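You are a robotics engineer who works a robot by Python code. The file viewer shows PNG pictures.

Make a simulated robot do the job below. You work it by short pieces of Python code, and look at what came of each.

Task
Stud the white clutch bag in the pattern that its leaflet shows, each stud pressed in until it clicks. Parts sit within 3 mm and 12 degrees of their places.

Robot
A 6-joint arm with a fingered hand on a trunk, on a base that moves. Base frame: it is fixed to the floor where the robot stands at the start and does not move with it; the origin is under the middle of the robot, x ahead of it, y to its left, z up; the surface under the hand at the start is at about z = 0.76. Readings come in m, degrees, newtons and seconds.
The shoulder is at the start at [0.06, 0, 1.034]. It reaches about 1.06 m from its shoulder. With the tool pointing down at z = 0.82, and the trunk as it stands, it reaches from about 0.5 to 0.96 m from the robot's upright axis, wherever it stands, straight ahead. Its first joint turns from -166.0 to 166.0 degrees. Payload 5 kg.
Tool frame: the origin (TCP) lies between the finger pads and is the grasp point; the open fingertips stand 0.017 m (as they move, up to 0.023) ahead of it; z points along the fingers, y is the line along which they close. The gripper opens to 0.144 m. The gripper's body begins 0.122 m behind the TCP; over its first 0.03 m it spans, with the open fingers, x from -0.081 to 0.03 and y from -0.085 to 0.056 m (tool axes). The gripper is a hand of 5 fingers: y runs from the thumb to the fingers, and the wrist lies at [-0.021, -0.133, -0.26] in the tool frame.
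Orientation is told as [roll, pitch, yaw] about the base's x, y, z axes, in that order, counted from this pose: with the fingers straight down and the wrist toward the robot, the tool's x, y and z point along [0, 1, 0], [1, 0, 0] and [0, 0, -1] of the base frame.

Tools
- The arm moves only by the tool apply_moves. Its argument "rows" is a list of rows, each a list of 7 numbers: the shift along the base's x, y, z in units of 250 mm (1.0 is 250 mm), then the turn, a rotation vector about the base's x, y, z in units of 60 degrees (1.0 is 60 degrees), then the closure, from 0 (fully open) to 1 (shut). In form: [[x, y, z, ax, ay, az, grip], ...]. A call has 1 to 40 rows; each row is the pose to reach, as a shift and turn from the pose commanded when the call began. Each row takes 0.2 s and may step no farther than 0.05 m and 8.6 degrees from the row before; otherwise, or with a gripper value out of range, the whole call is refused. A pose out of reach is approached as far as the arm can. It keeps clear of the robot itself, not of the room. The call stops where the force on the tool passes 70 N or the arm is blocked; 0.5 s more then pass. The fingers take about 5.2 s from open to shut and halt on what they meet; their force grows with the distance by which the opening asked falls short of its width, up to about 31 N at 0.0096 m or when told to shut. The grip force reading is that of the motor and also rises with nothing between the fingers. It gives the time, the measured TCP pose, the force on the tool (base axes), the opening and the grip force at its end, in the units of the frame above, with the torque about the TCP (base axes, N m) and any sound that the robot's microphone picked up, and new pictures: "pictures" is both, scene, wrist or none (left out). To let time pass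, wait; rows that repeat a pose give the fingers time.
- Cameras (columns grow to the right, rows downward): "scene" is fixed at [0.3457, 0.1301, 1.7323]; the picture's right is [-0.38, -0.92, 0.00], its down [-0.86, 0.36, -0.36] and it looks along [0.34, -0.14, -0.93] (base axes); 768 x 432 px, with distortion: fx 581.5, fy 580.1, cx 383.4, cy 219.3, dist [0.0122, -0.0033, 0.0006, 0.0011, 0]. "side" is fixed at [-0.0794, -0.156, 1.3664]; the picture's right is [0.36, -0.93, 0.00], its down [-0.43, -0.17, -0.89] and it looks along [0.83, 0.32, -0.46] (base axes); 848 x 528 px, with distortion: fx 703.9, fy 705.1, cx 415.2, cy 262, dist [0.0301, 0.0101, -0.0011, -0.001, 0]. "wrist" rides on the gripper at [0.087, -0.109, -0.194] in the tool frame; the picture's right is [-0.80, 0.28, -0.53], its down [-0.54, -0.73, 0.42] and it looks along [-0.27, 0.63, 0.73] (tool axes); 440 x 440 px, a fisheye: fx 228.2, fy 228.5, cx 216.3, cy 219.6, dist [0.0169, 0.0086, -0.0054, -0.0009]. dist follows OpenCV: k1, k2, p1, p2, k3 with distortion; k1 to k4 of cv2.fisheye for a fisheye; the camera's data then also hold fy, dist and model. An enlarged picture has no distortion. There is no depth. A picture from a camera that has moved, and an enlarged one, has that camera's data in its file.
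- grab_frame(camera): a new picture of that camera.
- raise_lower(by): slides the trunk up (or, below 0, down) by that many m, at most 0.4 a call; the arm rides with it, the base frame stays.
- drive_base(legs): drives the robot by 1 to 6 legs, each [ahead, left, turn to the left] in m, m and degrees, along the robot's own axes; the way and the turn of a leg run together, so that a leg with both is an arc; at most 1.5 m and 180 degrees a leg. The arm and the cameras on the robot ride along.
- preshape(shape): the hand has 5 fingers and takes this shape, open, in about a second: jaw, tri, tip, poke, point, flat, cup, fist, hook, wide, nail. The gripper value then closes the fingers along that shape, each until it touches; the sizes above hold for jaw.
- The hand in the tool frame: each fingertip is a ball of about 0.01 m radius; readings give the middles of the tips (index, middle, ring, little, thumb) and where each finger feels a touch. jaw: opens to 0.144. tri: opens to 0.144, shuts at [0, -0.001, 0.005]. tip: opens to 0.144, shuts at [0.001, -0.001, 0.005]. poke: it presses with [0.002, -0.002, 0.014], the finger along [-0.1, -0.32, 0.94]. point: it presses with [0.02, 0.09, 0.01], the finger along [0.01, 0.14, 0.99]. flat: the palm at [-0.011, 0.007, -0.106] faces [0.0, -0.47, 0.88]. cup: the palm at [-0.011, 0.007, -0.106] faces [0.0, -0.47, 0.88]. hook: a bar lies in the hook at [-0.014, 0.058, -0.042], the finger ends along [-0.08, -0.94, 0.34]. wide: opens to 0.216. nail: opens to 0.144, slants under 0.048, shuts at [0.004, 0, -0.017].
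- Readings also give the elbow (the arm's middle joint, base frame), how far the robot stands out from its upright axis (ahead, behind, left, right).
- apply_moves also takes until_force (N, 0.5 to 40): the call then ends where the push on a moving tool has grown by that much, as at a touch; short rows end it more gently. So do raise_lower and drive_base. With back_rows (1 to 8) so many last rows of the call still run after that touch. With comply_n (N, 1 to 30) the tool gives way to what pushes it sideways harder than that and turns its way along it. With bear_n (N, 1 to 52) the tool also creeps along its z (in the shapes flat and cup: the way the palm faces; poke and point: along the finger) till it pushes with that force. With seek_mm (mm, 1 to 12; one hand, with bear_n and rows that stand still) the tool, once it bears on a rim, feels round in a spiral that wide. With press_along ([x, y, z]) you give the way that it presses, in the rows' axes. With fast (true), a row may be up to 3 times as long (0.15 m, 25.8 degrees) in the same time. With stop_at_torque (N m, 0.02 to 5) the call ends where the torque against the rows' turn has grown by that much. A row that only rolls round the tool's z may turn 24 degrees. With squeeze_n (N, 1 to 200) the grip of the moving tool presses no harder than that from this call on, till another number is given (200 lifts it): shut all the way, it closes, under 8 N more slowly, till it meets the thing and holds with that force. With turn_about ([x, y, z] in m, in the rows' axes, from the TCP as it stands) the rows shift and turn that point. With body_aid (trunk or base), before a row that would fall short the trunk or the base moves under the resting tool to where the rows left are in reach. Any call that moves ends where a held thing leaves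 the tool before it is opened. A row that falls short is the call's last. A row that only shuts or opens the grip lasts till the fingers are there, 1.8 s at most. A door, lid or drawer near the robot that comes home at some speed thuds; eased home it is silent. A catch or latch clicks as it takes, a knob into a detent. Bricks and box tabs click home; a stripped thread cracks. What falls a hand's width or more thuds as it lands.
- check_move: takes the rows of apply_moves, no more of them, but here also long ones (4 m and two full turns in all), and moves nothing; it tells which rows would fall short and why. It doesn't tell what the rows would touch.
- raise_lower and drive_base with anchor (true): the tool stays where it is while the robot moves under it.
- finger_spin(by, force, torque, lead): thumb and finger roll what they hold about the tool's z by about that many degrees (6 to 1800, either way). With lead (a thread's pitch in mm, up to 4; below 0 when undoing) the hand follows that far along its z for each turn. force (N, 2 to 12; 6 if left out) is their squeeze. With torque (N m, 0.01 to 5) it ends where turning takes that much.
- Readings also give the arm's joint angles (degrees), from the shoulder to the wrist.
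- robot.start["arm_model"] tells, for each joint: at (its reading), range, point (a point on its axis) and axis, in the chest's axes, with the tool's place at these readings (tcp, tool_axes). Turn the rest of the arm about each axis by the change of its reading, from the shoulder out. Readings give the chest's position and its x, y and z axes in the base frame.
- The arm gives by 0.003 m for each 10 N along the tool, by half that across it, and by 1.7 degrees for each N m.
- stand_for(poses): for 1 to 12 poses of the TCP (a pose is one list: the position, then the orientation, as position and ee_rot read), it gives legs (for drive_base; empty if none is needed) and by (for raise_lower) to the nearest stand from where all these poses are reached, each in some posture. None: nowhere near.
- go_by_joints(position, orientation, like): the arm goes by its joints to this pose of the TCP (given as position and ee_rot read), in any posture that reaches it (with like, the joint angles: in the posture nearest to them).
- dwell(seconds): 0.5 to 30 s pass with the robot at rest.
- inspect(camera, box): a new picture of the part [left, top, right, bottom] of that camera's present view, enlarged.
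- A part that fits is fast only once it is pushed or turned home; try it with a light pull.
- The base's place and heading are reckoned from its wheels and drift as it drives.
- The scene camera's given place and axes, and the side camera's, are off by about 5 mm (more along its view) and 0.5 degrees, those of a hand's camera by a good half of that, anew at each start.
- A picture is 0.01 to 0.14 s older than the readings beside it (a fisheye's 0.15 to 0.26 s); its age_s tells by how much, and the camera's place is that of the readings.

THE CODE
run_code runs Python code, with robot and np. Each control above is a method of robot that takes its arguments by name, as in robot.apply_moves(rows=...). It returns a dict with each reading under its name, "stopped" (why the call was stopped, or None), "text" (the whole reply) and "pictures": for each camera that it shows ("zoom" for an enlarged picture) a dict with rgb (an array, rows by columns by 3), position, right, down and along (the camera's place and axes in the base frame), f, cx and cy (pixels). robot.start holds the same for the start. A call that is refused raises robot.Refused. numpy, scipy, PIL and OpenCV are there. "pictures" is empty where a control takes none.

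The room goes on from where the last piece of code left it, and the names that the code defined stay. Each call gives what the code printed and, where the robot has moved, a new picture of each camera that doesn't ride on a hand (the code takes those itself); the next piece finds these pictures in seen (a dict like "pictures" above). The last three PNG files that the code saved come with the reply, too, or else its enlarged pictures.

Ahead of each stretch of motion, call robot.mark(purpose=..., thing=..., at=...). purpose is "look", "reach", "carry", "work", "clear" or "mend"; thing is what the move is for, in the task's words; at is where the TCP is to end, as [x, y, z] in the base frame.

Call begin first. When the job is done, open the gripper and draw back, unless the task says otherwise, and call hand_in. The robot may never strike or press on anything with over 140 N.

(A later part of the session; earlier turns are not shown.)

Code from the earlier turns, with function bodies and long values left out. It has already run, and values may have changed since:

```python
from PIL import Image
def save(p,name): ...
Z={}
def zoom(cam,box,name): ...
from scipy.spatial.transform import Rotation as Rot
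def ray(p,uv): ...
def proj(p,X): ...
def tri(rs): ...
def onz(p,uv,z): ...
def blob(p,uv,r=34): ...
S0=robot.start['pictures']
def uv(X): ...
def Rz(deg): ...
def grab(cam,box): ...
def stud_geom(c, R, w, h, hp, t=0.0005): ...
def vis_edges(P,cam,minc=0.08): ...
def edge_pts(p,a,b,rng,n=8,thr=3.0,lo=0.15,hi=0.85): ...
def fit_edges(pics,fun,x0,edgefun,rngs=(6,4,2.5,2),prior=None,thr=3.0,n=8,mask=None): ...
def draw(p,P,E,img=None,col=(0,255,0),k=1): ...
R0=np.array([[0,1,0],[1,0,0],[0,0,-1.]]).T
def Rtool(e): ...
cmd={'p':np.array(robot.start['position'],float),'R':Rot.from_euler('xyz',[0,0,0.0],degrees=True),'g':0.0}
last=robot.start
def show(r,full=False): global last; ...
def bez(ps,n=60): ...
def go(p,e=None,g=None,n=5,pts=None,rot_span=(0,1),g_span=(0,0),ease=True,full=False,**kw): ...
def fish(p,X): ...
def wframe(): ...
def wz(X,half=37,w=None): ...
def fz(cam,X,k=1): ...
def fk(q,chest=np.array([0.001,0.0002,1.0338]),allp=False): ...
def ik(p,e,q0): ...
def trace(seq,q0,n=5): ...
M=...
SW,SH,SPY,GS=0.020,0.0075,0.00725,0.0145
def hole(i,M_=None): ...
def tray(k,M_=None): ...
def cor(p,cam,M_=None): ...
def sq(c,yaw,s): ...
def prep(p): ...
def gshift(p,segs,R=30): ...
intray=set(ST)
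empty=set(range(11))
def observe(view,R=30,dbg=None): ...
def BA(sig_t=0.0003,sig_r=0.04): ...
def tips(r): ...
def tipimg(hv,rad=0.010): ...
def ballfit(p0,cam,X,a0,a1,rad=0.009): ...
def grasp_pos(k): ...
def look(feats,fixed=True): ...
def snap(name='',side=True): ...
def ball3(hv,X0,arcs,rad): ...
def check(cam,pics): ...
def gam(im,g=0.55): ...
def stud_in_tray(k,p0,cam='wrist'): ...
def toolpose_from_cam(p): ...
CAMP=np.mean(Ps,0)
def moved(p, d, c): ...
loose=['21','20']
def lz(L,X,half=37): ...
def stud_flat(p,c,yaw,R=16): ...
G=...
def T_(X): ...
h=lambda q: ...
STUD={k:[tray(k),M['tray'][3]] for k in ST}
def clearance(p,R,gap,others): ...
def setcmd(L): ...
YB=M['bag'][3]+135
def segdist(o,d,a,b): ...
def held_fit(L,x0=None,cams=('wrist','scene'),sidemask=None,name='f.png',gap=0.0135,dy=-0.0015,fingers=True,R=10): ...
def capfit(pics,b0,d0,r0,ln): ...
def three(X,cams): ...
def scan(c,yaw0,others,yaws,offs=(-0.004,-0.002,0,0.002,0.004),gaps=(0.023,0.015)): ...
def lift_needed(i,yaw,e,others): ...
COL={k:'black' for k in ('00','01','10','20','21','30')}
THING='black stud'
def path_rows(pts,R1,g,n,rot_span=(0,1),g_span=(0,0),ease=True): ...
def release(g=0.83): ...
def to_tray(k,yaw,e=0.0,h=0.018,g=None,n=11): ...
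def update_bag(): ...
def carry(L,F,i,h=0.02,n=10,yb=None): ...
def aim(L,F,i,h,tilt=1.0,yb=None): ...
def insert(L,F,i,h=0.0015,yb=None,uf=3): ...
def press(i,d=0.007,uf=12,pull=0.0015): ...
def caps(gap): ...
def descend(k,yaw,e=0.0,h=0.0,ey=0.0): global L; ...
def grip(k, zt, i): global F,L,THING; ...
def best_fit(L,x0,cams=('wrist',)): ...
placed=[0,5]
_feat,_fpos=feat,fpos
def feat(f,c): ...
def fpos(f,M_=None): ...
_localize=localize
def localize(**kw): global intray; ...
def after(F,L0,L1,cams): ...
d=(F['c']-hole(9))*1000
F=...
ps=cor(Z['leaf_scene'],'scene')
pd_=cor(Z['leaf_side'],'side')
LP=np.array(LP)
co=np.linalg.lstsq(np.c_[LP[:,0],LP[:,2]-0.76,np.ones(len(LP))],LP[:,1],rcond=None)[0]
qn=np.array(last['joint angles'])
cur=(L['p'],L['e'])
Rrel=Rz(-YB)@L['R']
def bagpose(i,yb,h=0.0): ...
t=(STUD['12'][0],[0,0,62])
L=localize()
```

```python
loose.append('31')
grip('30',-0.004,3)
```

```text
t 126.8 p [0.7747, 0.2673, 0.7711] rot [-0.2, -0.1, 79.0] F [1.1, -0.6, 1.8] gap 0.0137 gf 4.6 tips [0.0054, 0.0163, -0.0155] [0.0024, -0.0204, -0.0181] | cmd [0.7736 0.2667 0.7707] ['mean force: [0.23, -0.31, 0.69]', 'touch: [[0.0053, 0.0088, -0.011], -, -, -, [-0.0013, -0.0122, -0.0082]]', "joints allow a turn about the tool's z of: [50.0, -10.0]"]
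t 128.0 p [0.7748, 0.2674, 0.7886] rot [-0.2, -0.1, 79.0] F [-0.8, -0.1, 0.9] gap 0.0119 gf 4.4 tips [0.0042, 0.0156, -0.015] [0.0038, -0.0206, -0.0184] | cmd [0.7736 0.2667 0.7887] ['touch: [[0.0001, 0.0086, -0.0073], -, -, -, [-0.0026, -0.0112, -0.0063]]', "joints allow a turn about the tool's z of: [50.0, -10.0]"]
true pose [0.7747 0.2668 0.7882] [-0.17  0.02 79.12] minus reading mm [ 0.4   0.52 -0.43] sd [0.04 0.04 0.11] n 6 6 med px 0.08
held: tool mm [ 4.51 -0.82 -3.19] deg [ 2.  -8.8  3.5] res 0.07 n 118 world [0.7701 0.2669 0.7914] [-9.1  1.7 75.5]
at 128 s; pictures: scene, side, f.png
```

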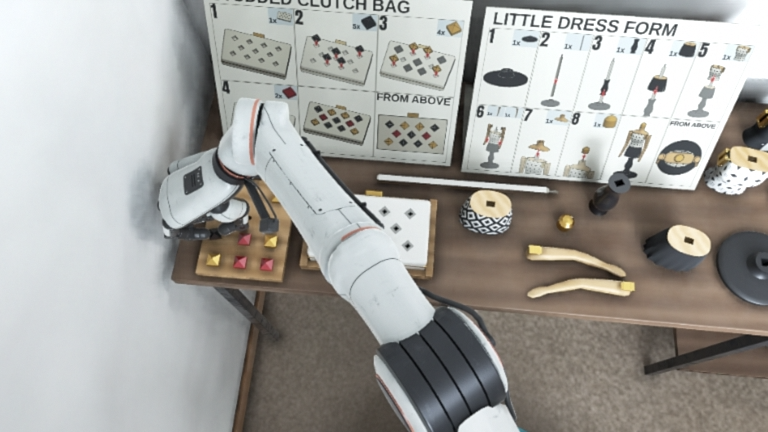

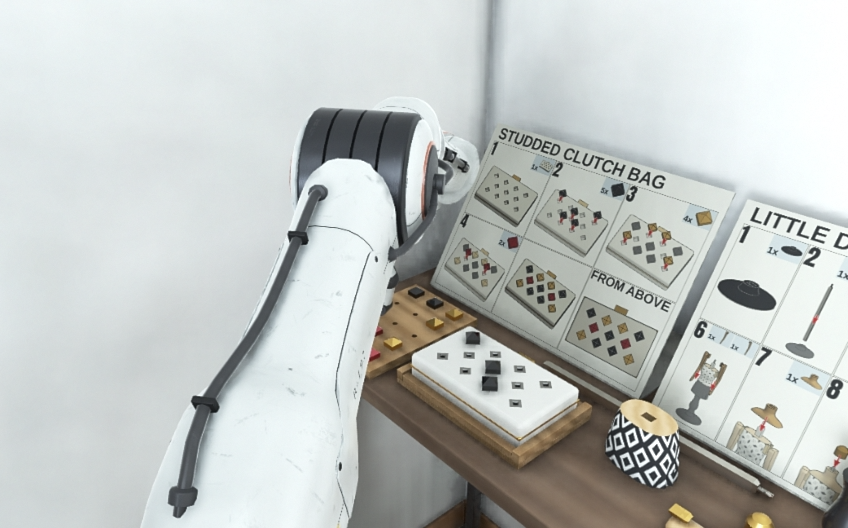

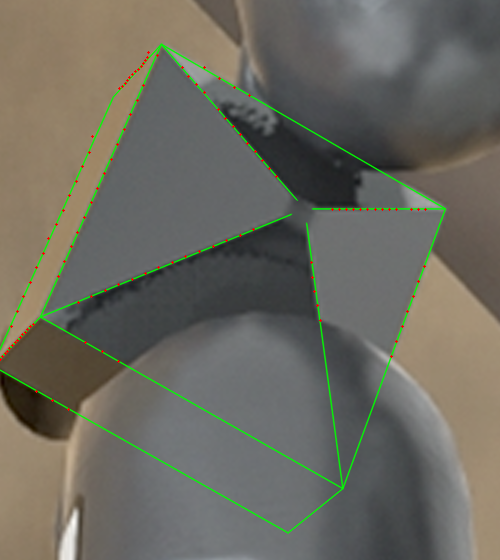

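```python
def over(i,yb=None,cams=('wrist',)):
    global L,F
    setcmd(L);r=carry(L,F,i,yb=yb,n=12);print(r['joint angles'])
    L=localize();F=best_fit(L,F['x'],cams=cams);print('tip-hole',(F['c']+F['R']@[0,0,-0.0083]-hole(i))*1000)
over(3)
F2=held_fit(L,F['x'],cams=('scene','side'),R=4,name='f2.png');print('tip-hole',(F2['c']+F2['R']@[0,0,-0.0083]-hole(3))*1000)
```

```text
t 131.1 p [0.6751, -0.0499, 0.8287] rot [8.8, -2.5, 110.6] F [-0.2, -0.4, -0.1] gap 0.0109 gf 4.4 tips [0.0043, 0.0153, -0.0157] [0.0016, -0.0198, -0.0161] | cmd [ 0.6744 -0.0489  0.8272] ['touch: [[-0.0018, 0.0079, -0.0073], -, -, -, [-0.0031, -0.0126, -0.0061]]', "joints allow a turn about the tool's z of: [100.0, 0.0]"]
[12.7, 63.5, 0.0, 43.1, -17.4, 128.2, -167.5]
true pose [ 0.6748 -0.0486  0.8286] [  8.84  -2.44 110.6 ] minus reading mm [ 0.61 -0.23 -0.28] sd [0.25 0.72 1.  ] n 1 1 med px 0.01
held: tool mm [ 3.2  -1.34 -1.86] deg [ -0.5 -13.5  -0.8] res 0.02 n 91 world [ 0.6726 -0.051   0.8308] [ -4.7  -3.  111.3]
tip-hole [ 1.9956  0.9421 11.5779]
held: tool mm [ 2.9  -2.49 -1.23] deg [ -0.6 -12.5  -0.7] res 0.23 n 253 world [ 0.6732 -0.0519  0.8301] [ -3.7  -3.1 111.3]
tip-hole [ 2.4465 -0.0722 10.8485]
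at 131 s; pictures: scene, side, f.png, f2.png
```

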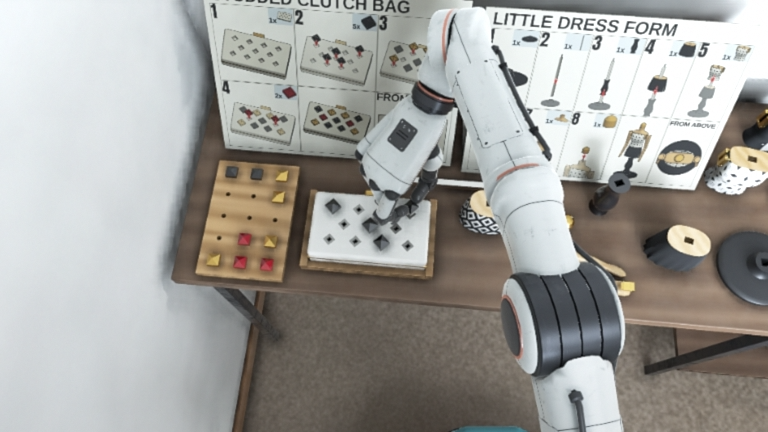

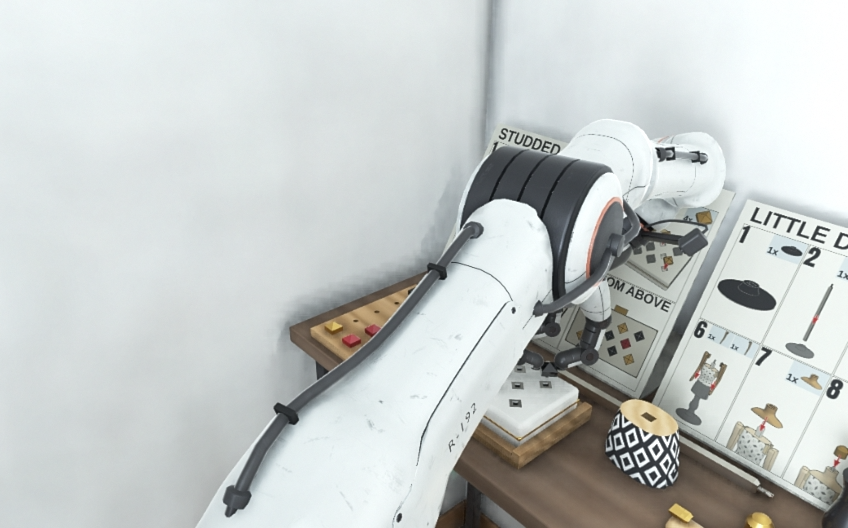

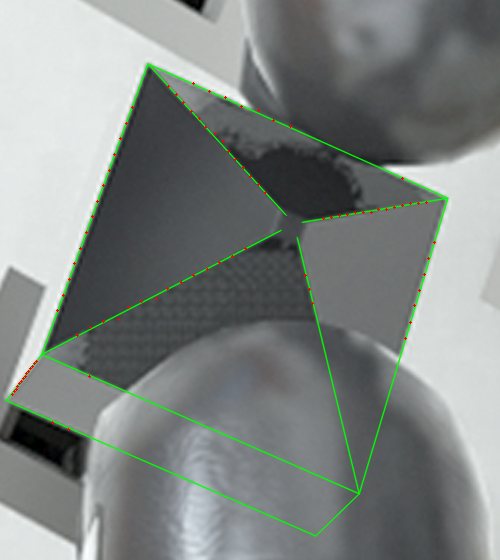

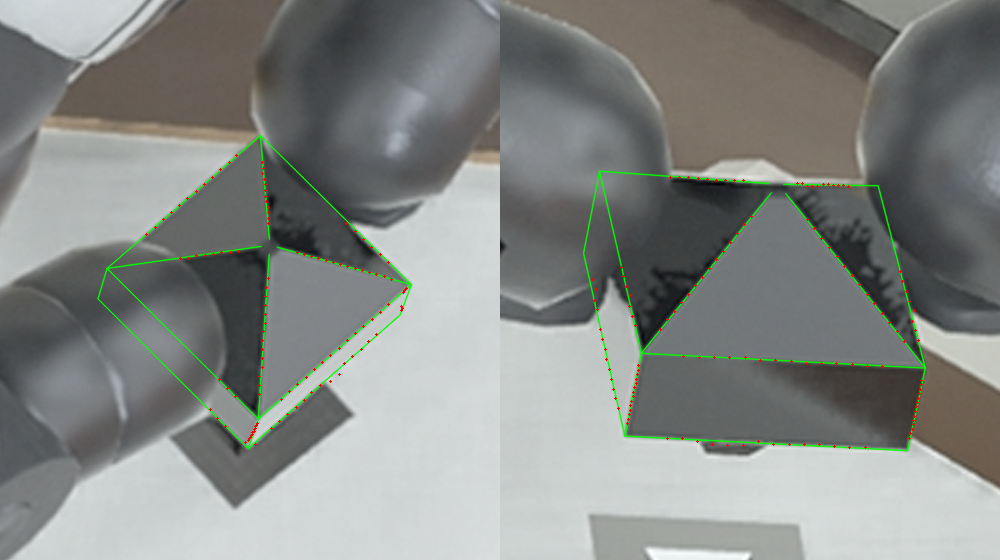

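```python
F=F2
for t in (0,0.6,1):
    e,Rn=aim(L,F,3,0.0015,tilt=t);eu=Rn.as_euler('xyz',degrees=True)
    q,er,s=ik(e,eu,np.array(last['joint angles']));P=fk(q,allp=True)[2]
    print(t,eu.round(1),q.round(0),round(er,4),uv(P[5]),uv(P[6]),'cam',uv(e+Rtool(eu)@CAMP),'little',uv(e+Rtool(eu)@[-0.07,0.03,-0.05]),'mid',uv(e+Rtool(eu)@[-0.02,0.01,-0.034]))
print(uv(fk(np.array(last['joint angles']),allp=True)[2][5]))
pl=cor(S0['side'],'side')
for q_ in ((500,124),(733,192),(748,200)):
    o,d=ray(pl,q_);f=lambda t:uv(o+d*t)[1]-(0.149+0.5025*(uv(o+d*t)[2]-0.76));t=-f(0)/(f(1)-f(0));print('leaflet top',uv(o+d*t))
```

```text
0 [  8.8  -2.4 106.8] [  13.   63.    0.   47.  -12.  122. -162.] 0.0 [0.1241 0.1728 1.0588] [0.0983 0.1356 1.0055] cam [0.1878 0.0709 1.0109] little [-0.0102  0.0635  0.8508] mid [0.0401 0.0402 0.8418]
0.6 [ 11.1  -0.6 106.8] [  12.   64.    0.   45.  -15.  123. -161.] 0.0 [0.1112 0.174  1.0607] [0.0882 0.1365 1.0063] cam [0.1773 0.0719 1.0165] little [-0.0124  0.0637  0.8467] mid [0.0383 0.0404 0.8404]
1 [ 12.5   0.7 106.8] [  12.   65.    0.   43.  -17.  124. -160.] 0.0 [0.1027 0.1748 1.0616] [0.0815 0.1372 1.0066] cam [0.1702 0.0726 1.02  ] little [-0.0137  0.0638  0.8439] mid [0.0372 0.0405 0.8394]
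[0.1142 0.1771 1.0774]
leaflet top [-0.2689  0.2848  1.0303]
leaflet top [0.1379 0.2857 1.0321]
leaflet top [0.1597 0.2838 1.0283]
at 131 s; pictures: none, as the robot has not moved
```

```python
def seat(i,yb=None,cams=('scene','side')):
    global L,F
    r=insert(L,F,i,yb=yb);empty.discard(i)
    L=localize()
    x0=np.r_[(hole(i)+[0,0,0.002]-L['p'])@L['R'],F['x'][3:]] if 'wrist' not in cams else F['x']
    F=held_fit(L,x0,cams=cams);d=(F['c']-hole(i))*1000;print(d)
    if d[2]<3.6 and np.hypot(d[0],d[1])<1.3:
        setcmd(L);ok=press(i,d=0.0045+d[2]/1000,pull=0.0)
        keep=dict(cmd)
        L=localize();F=held_fit(L,np.r_[(hole(i)-L['p'])@L['R'],F['x'][3:]],cams=cams);print((F['c']-hole(i))*1000)
        if ok: placed.append(i)
        return ok
seat(3)
```

```text
t 132.9 p [0.673, -0.0491, 0.8112] rot [12.5, 0.5, 106.9] F [0.8, 0.9, 2.0] gap 0.011 gf 5.0 tips [0.005, 0.0146, -0.0151] [0.0016, -0.0198, -0.0161] | cmd [ 0.6728 -0.0482  0.8106] ['touch: [[-0.0016, 0.0083, -0.0073], -, -, -, [-0.0023, -0.012, -0.0062]]', "joints allow a turn about the tool's z of: [100.0, 0.0]"]
true pose [ 0.6729 -0.0483  0.8096] [ 12.53   0.6  106.91] minus reading mm [0.65 0.45 0.16] sd [0.24 0.69 1.01] n 1 1 med px 0.0
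held: tool mm [ 3.5  -2.26 -2.39] deg [ -0.7 -11.8  -1.3] res 0.24 n 244 world [ 0.6708 -0.0513  0.8127] [  0.7  -0.2 108.1]
[-0.2653 -0.0595  1.7114]
t 134.3 p [0.6722, -0.0485, 0.8086] rot [12.4, 0.6, 106.9] F [-0.2, 0.2, 9.8] gap 0.0125 gf 4.9 tips [0.0054, 0.0151, -0.0162] [0.0029, -0.0205, -0.017] | cmd [ 0.6729 -0.0483  0.8034] ['touch: [[-0.001, 0.0083, -0.008], -, -, -, [-0.0019, -0.0118, -0.0071]]', "joints allow a turn about the tool's z of: [100.0, 0.0]", 'heard: snap']
t 135.1 p [0.6728, -0.049, 0.8094] rot [12.6, 0.5, 107.0] F [1.7, 1.4, -1.4] gap 0.0113 gf 4.9 tips [0.0051, 0.0157, -0.0148] [0.0029, -0.0205, -0.017] | cmd [ 0.6729 -0.0483  0.8096] ['touch: [[-0.0012, 0.0082, -0.0069], -, -, -, [-0.002, -0.0116, -0.0063]]', "joints allow a turn about the tool's z of: [100.0, 0.0]"]
CLICK
true pose [ 0.6738 -0.0491  0.8081] [ 12.69   0.52 106.98] minus reading mm [ 2.51  0.03 -0.24] sd [0.25 0.7  1.01] n 1 1 med px 0.01
held: tool mm [ 3.94 -1.33 -2.66] deg [ -0.4 -12.3   0.3] res 0.24 n 239 world [ 0.671  -0.0513  0.8116] [  0.3   0.2 106.6]
[-0.03   -0.0633  0.6044]
at 135 s; pictures: scene, side, f.png
```

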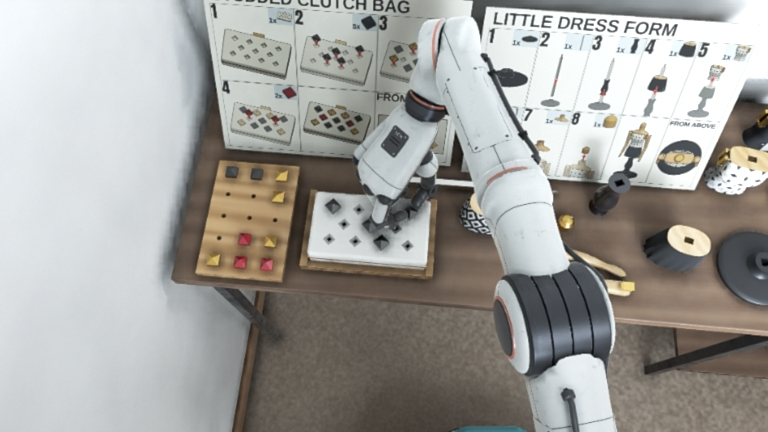

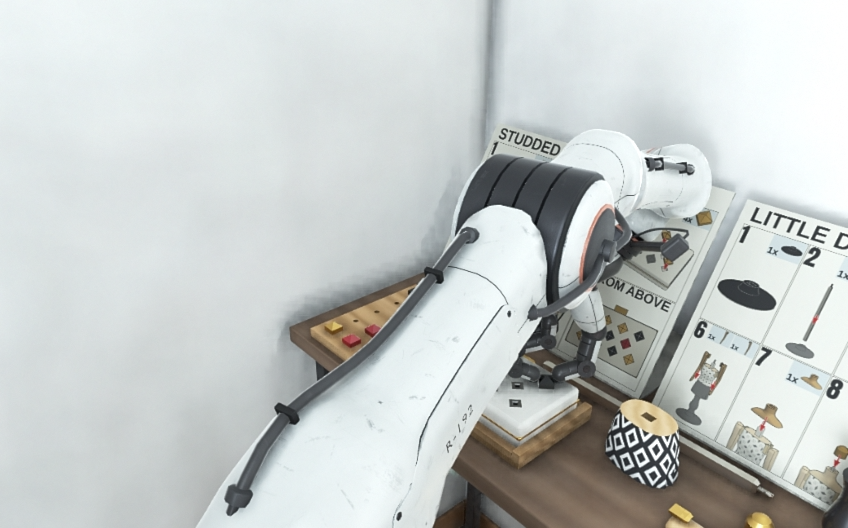

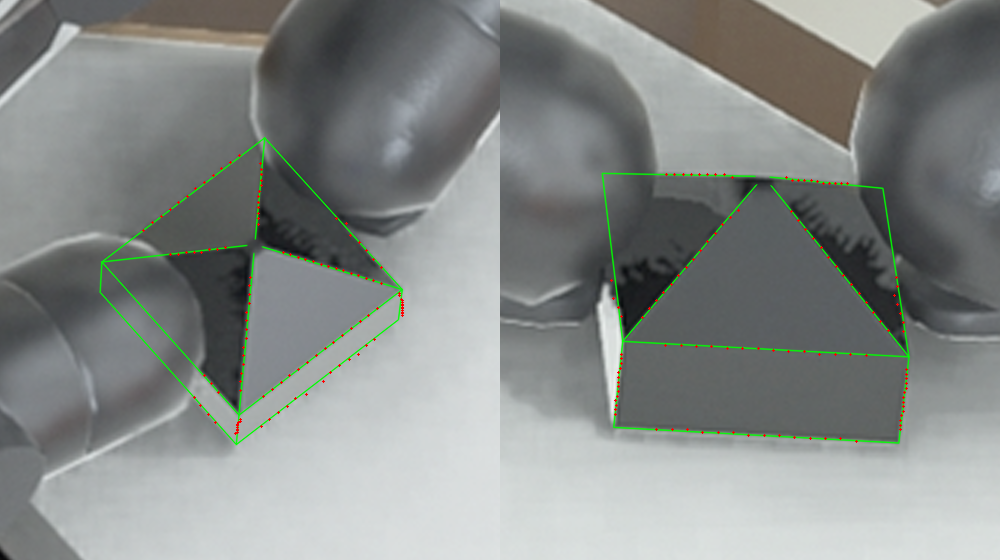

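```python
release()
r=to_tray('00',39,e=-0.003,h=0.024)
update_bag();L=localize()
X=L['p']+L['R']@[-0.05,0.03,-0.055]
G['d']=cor(fz('side',X,1.0),'side');G['s']=cor(fz('scene',X,1.0),'scene')
Image.fromarray(gam(G['d']['rgb'],0.6)).save('b.png');Image.fromarray(gam(G['s']['rgb'],0.6)).save('a.png')
```

```text
t 136.6 p [0.6714, -0.0483, 0.8099] rot [12.5, 0.6, 106.9] F [0.5, -0.2, 0.0] gap 0.0252 gf 0.2 tips [0.0033, 0.0223, -0.0159] [0.0033, -0.0244, -0.0176] | cmd [ 0.6729 -0.0483  0.8096] ['mean force: [0.42, 0.33, -0.7]', "joints allow a turn about the tool's z of: [100.0, 0.0]"]
t 140.4 p [0.8798, 0.2083, 0.7928] rot [0.0, 0.2, 38.6] F [-0.2, -0.3, 0.2] gap 0.0253 gf 0.1 tips [0.0033, 0.0223, -0.0159] [0.0033, -0.0244, -0.0176] | cmd [0.8816 0.2089 0.7925] ["joints allow a turn about the tool's z of: [80.0, -10.0]"]
bag moved mm [-0.07  0.03] deg -0.02 n 7 med res mm 0.0
true pose [0.8806 0.2095 0.7931] [ 0.15  0.31 39.09] minus reading mm [-0.39  0.77 -0.27] sd [0.21 0.21 0.6 ] n 2 2 med px 0.07
at 140 s; pictures: scene, side, b.png, a.png
```

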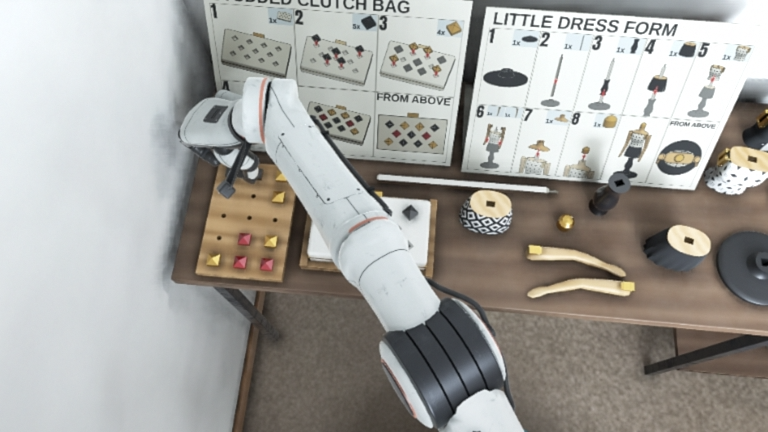

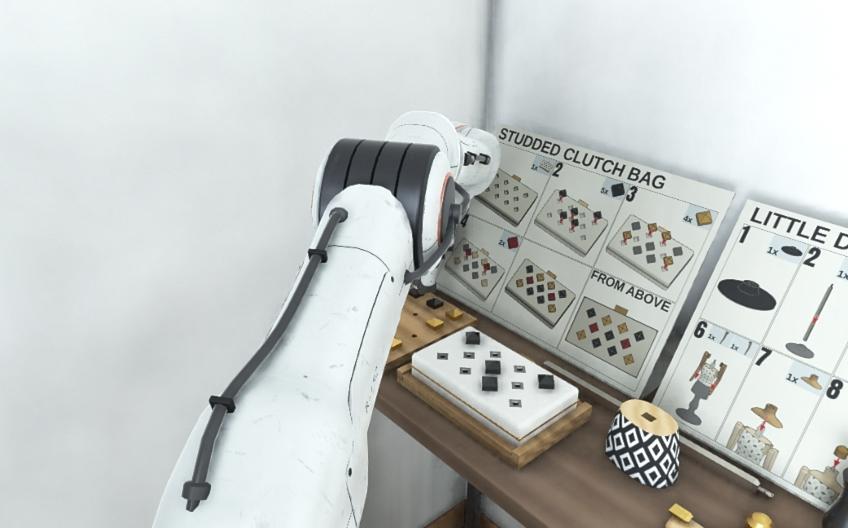

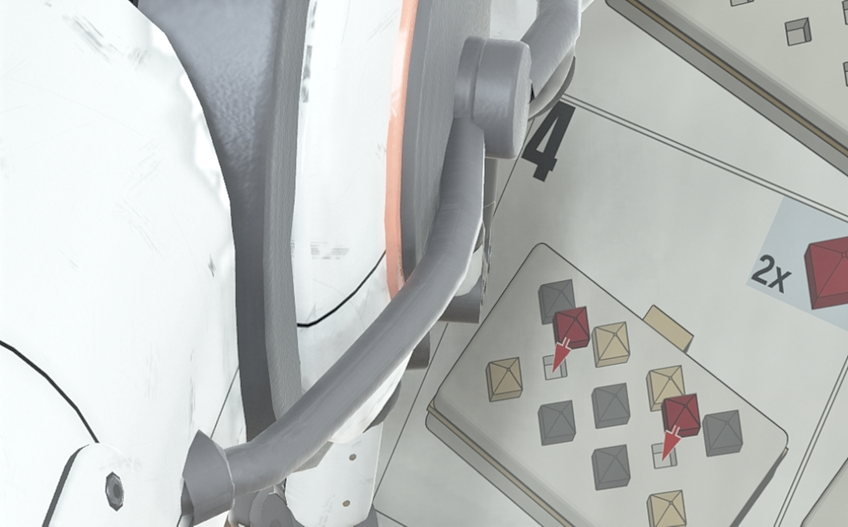

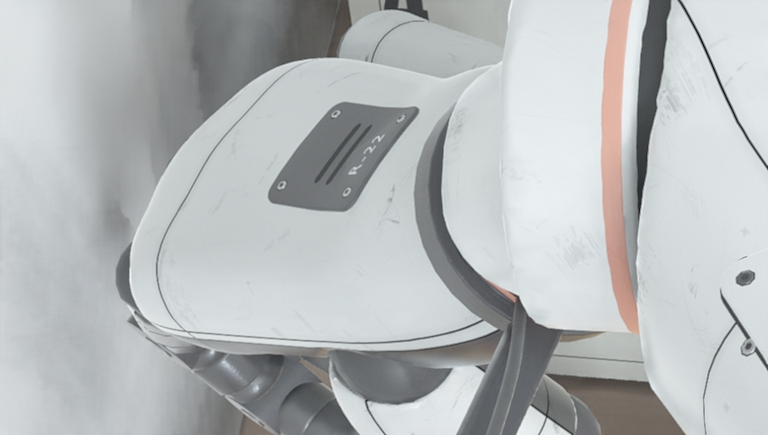

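```python
r=descend('00',39,-0.003,0.0008);hv=snap()
```

```text
stud [  0.8814   0.2087 -27.7282] off mm [ 0.12 -0.09] res 0.23
in tool mm [-1.2  0.2 17.9]
t 142.1 p [0.8815, 0.2084, 0.7675] rot [-0.2, -0.4, 38.6] F [0.3, 0.2, 1.0] gap 0.0253 gf 0.0 tips [0.0033, 0.0223, -0.0159] [0.0033, -0.0244, -0.0176] | cmd [0.8817 0.2088 0.7693] ['touch: [-, -, -, -, [-0.0034, -0.0352, -0.0132]]', "joints allow a turn about the tool's z of: [20.0, -10.0]"]
true pose [0.8813 0.2089 0.7695] [-0.25 -0.2  38.66] minus reading mm [-0.36  0.01  0.9 ] sd [0.23 0.21 0.57] n 2 2 med px 0.04
stud in tool mm [-0.2 -0.  -5.8]
at 142 s; pictures: scene, side, s.png
```

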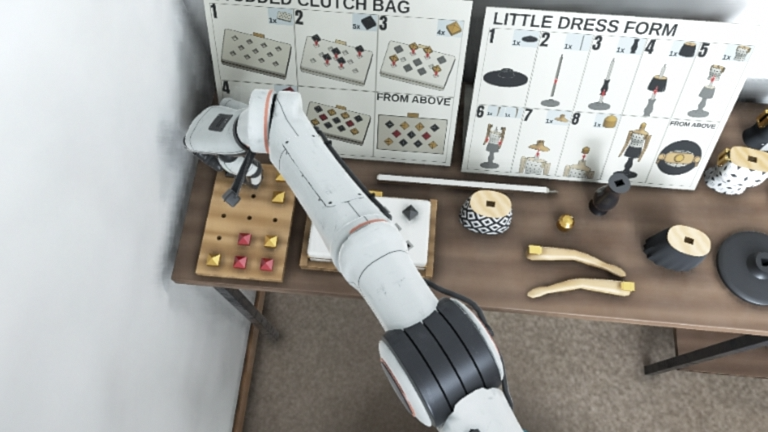

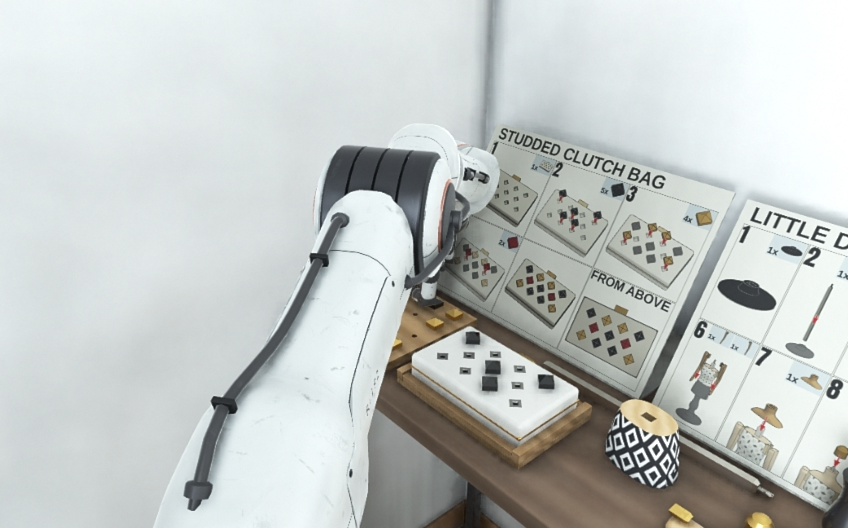

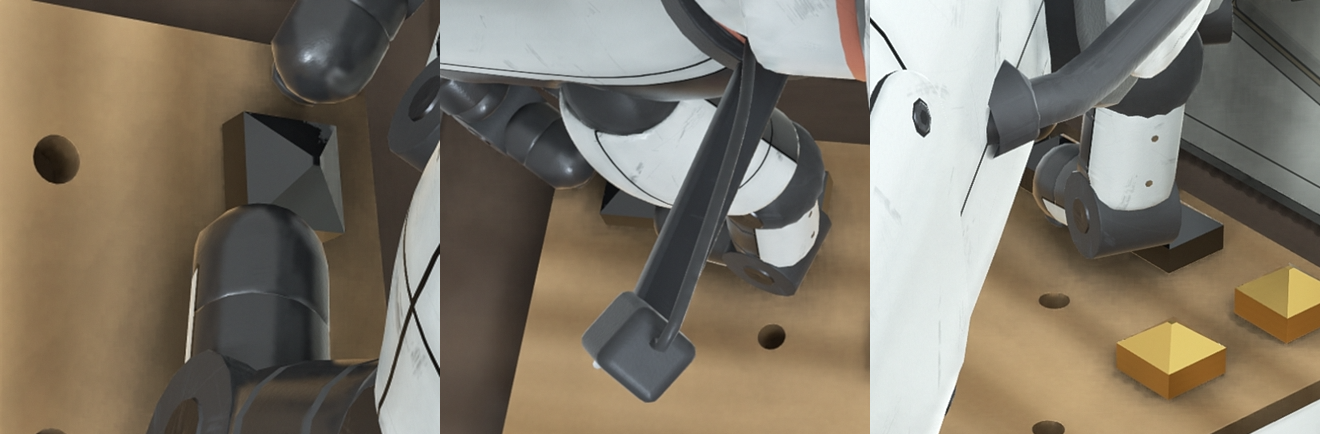

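```python
loose.append('01')
def shut(k):
    global L,F,THING
    THING=COL[k]+' stud';s=T_(STUD[k][0])/1000;setcmd(L)
    go(cmd['p'],g=1.0,n=1,squeeze_n=5)
    yw=-((STUD[k][1]-L['e'][2]+45)%90-45)
    L=localize();F=best_fit(L,[s[0],-0.0008,s[2],0,0,yw*0.5-1])
def lift(k,i):
    global L,F
    robot.mark(purpose='carry',thing=THING,at=list(map(float,hole(i)+[0.002,0.001,-0.005])))
    intray.discard(k);setcmd(L)
    go(cmd['p']+[0,0,0.018],n=4)
    L=localize();F=best_fit(L,F['x'])
shut('00')
```

```text
t 143.2 p [0.8814, 0.2083, 0.7678] rot [-0.2, -0.4, 38.6] F [-0.7, 0.2, 1.0] gap 0.0161 gf 5.3 tips [0.004, 0.0189, -0.0161] [0.003, -0.0198, -0.0179] | cmd [0.8813 0.2089 0.7695] ['mean force: [-0.08, -0.15, 0.81]', 'touch: [[-0.0004, 0.0099, -0.01], -, -, -, [0.0053, -0.0112, -0.0136]]', "joints allow a turn about the tool's z of: [20.0, -10.0]"]
true pose [0.8813 0.2089 0.7682] [-0.16 -0.27 38.71] minus reading mm [-0.28  0.16 -0.7 ] sd [0.23 0.2  0.56] n 2 2 med px 0.05
held: tool mm [ 0.33 -0.79 -8.63] deg [  0.8   0.3 -11.5] res 0.19 n 91 world [0.8804 0.2086 0.7768] [ 0.2  0.5 50.3]
at 143 s; pictures: scene, side, f.png
```

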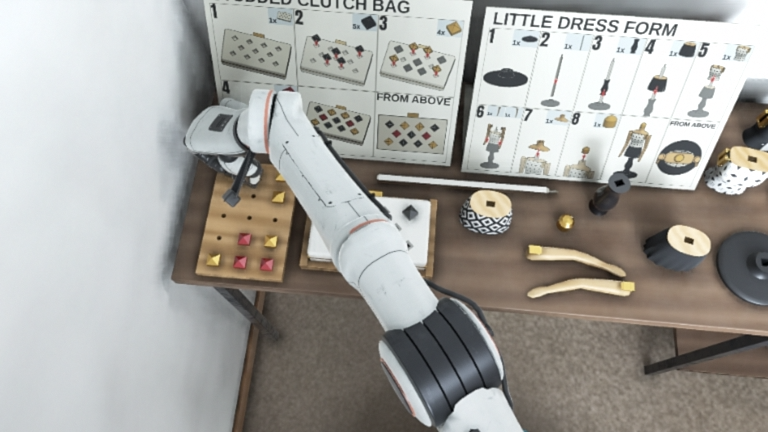

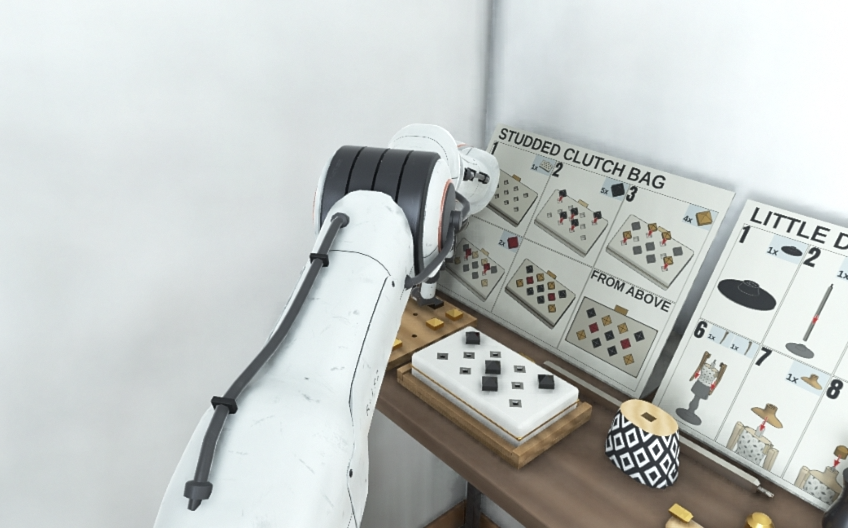

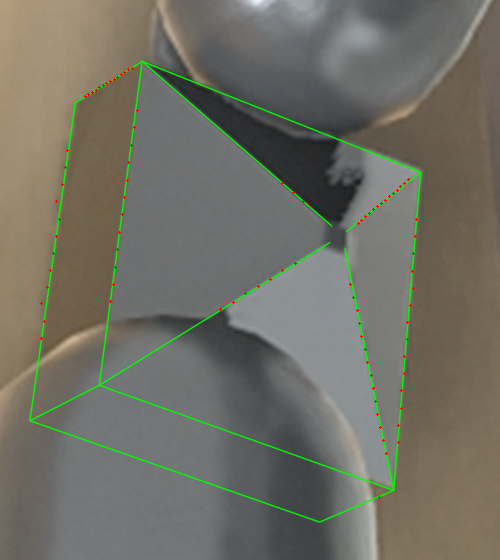

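```python
lift('00',8)
def plan(i,yb):
    e,Rn=aim(L,F,i,0.0,yb=yb);eu=Rn.as_euler('xyz',degrees=True).round(1)
    trace([(L['p'],L['e']),(e+[0,0,0.05],eu),(e,eu)],np.array(last['joint angles']),12)
    print('clear',clearance(e,Rtool(eu),0.015,[(hole(j),YB) for j in placed]),clearance(e,Rtool(eu),0.025,[(hole(j),YB) for j in placed]))
    d=(e-L['p'])/0.25;rv=(Rn*Rot.from_euler('xyz',L['e'],degrees=True).inv()).as_rotvec(degrees=True)/60
    print(robot.check_move(rows=[[0,0,0.25,0,0,0,1],[float(v) for v in list(d+[0,0,0.2])+list(rv)+[1]],[float(v) for v in list(d)+list(rv)+[1]]])['text'])
plan(8,45)
```

```text
t 144.4 p [0.8819, 0.2079, 0.7861] rot [-0.2, -0.4, 38.6] F [0.2, 0.1, 0.4] gap 0.0131 gf 5.6 tips [0.0038, 0.0162, -0.0162] [0.0032, -0.0182, -0.0176] | cmd [0.8813 0.2089 0.7862] ['touch: [[-0.0011, 0.0083, -0.0083], -, -, -, [-0.0013, -0.0109, -0.0085]]', "joints allow a turn about the tool's z of: [80.0, -10.0]"]
true pose [0.8821 0.2085 0.7854] [-0.11 -0.26 38.58] minus reading mm [-0.45  0.24 -1.12] sd [0.21 0.2  0.61] n 2 2 med px 0.02
held: tool mm [-0.96 -0.31 -4.33] deg [-0.4 -4.3 -3.7] res 0.18 n 86 world [0.8825 0.2076 0.7898] [-4.5 -0.5 42.3]
[0.66  0.055 0.857] [ 4.3  0.5 13.7] [  2.  18.   0. 113.  38.  22. -57.] 0.0 0.043 0.043
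[0.66  0.055 0.807] [ 4.3  0.5 13.7] [  2.  24.   0. 114.  55.  17. -73.] 0.0 0.032 0.032
clear {'thumb': 14.3, 'index': 13.8} {'thumb': 14.7, 'index': 9.3}
every row is in reach
fingertips at the last pose, as now bent (base frame): [[0.675, 0.061, 0.824], [0.662, 0.036, 0.888], [0.665, 0.011, 0.896], [0.667, -0.005, 0.902], [0.642, 0.051, 0.827]]
at 144 s; pictures: scene, side, f.png
```

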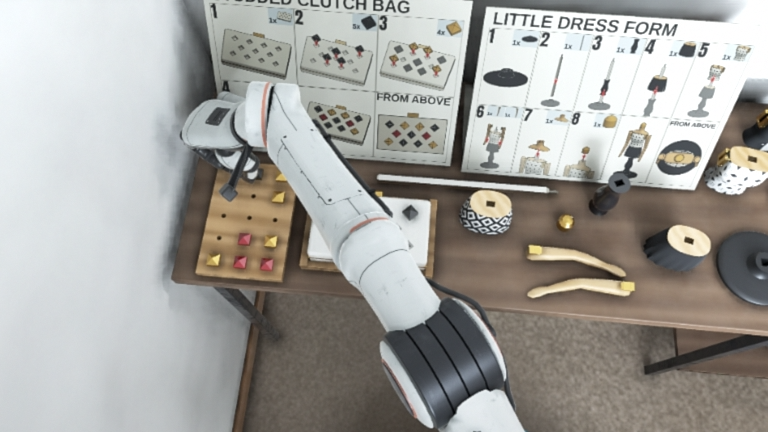

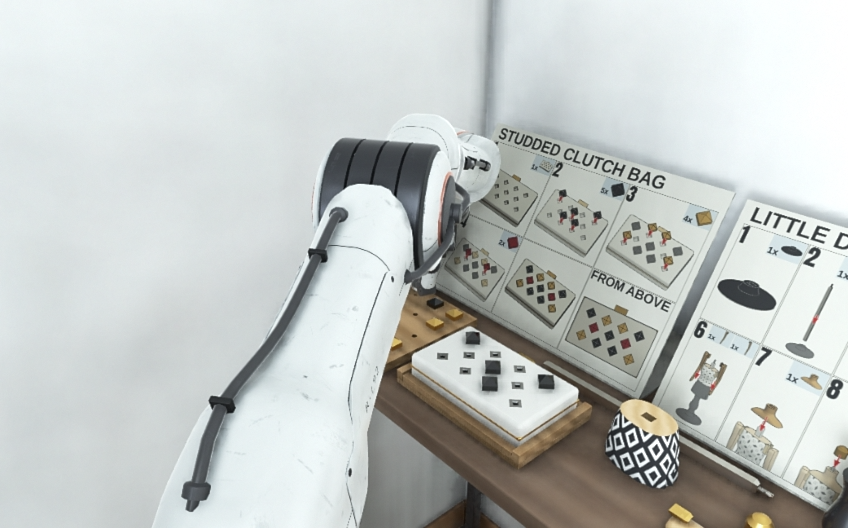

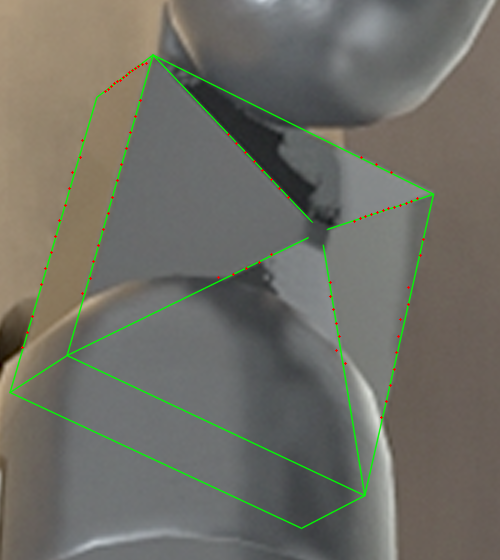

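```python
over(8,yb=45);hv=snap()
```

```text
t 147.1 p [0.6615, 0.0542, 0.8273] rot [4.5, 0.9, 13.9] F [-0.6, -0.4, -1.4] gap 0.0133 gf 4.9 tips [0.0038, 0.0162, -0.0162] [0.0032, -0.0182, -0.0176] | cmd [0.6603 0.0549 0.8267] ['touch: [[-0.0014, 0.009, -0.0084], -, -, -, [-0.0016, -0.0113, -0.0082]]', "joints allow a turn about the tool's z of: [0.0, -110.0]"]
[2.1, 21.4, 0.0, 113.5, 46.0, 19.2, -65.0]
true pose [0.66   0.054  0.8286] [ 4.48  0.84 13.9 ] minus reading mm [0.54 0.91 0.97] sd [0.06 0.06 0.11] n 13 8 med px 0.08
held: tool mm [-0.93 -0.41 -4.42] deg [-0.8 -5.3 -4.5] res 0.01 n 93 world [0.66   0.0526 0.8329] [-0.8 -0.1 18.4]
tip-hole [-0.367  -1.0198 13.6385]
at 147 s; pictures: scene, side, f.png, s.png
```

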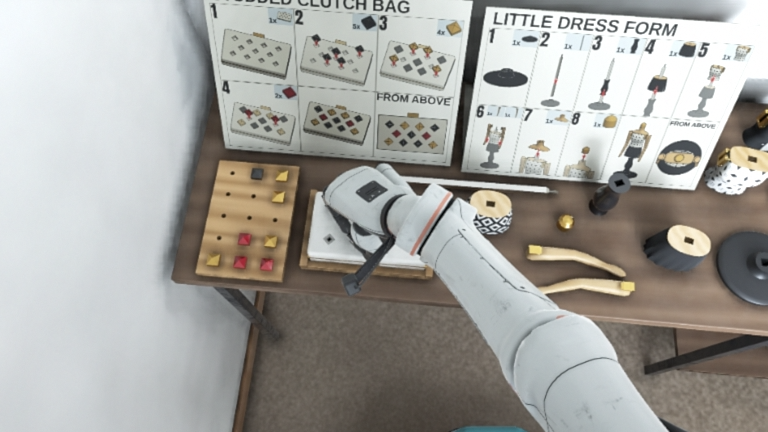

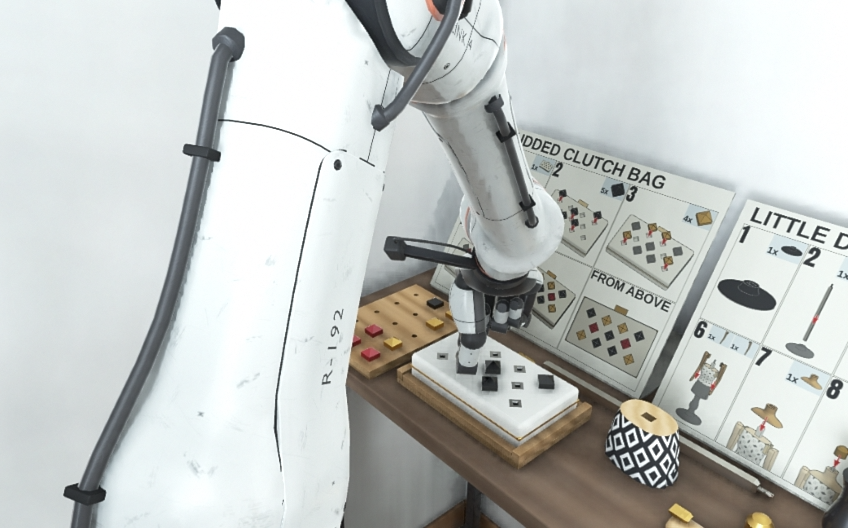

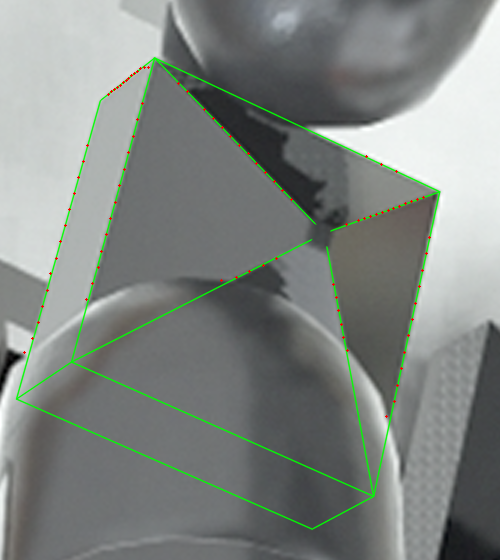

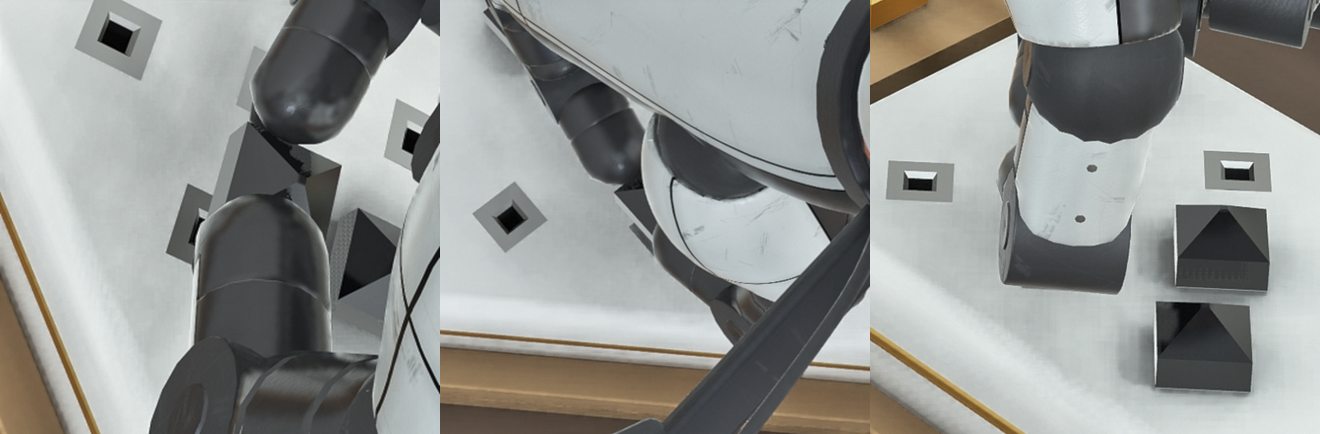

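```python
seat(8,yb=45,cams=('wrist',))
```

```text
t 149.5 p [0.6602, 0.0554, 0.8091] rot [4.8, 0.6, 13.1] F [0.2, 0.5, 0.1] gap 0.0134 gf 4.9 tips [0.0038, 0.0162, -0.0162] [0.0032, -0.0182, -0.0176] | cmd [0.6602 0.0554 0.8091] ['touch: [[-0.0023, 0.0089, -0.0078], -, -, -, [-0.001, -0.0112, -0.0086]]', "joints allow a turn about the tool's z of: [0.0, -110.0]", "stopped in row 8: the force on the tool changed by as much as was asked; the commanded pose now lies on the row's line, as far along as the tool got"]
true pose [0.66   0.0553 0.809 ] [ 4.76  0.8  13.11] minus reading mm [-0.78  0.57  0.24] sd [0.05 0.06 0.1 ] n 13 8 med px 0.07
held: tool mm [-0.91 -0.53 -4.48] deg [-1.2 -4.9 -4.8] res 0.01 n 93 world [0.6598 0.0539 0.8134] [-0.2 -0.6 17.8]
[-0.5373  0.3675  2.4552]
t 150.8 p [0.6612, 0.0543, 0.8072] rot [5.0, 0.8, 13.0] F [-1.7, 0.4, 10.3] gap 0.0152 gf 5.1 tips [0.0049, 0.0162, -0.0158] [0.0029, -0.0194, -0.0178] | cmd [0.66   0.0553 0.8021] ['touch: [[-0.0009, 0.0091, -0.0075], -, -, -, [-0.0002, -0.0117, -0.0095]]', "joints allow a turn about the tool's z of: [0.0, -110.0]", 'heard: snap']
t 151.7 p [0.6611, 0.0549, 0.8078] rot [5.2, 1.1, 13.0] F [-0.3, -0.2, -1.2] gap 0.0131 gf 4.5 tips [0.0037, 0.0156, -0.0169] [0.0031, -0.0192, -0.0178] | cmd [0.66   0.0553 0.809 ] ['touch: [[-0.0005, 0.0089, -0.0081], -, -, -, [-0.0005, -0.0103, -0.0081]]', "joints allow a turn about the tool's z of: [0.0, -110.0]"]
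CLICK
true pose [0.6604 0.0552 0.8076] [ 5.14  1.1  13.08] minus reading mm [ 0.84 -0.23 -0.06] sd [0.08 0.11 0.17] n 12 8 med px 0.23
held: tool mm [-1.1  -0.4  -4.33] deg [-1.  -5.  -4.8] res 0.03 n 94 world [0.6604 0.0536 0.8119] [ 0.1 -0.2 17.8]
[0.0181 0.0801 0.8725]
at 152 s; pictures: scene, side, f.png
```

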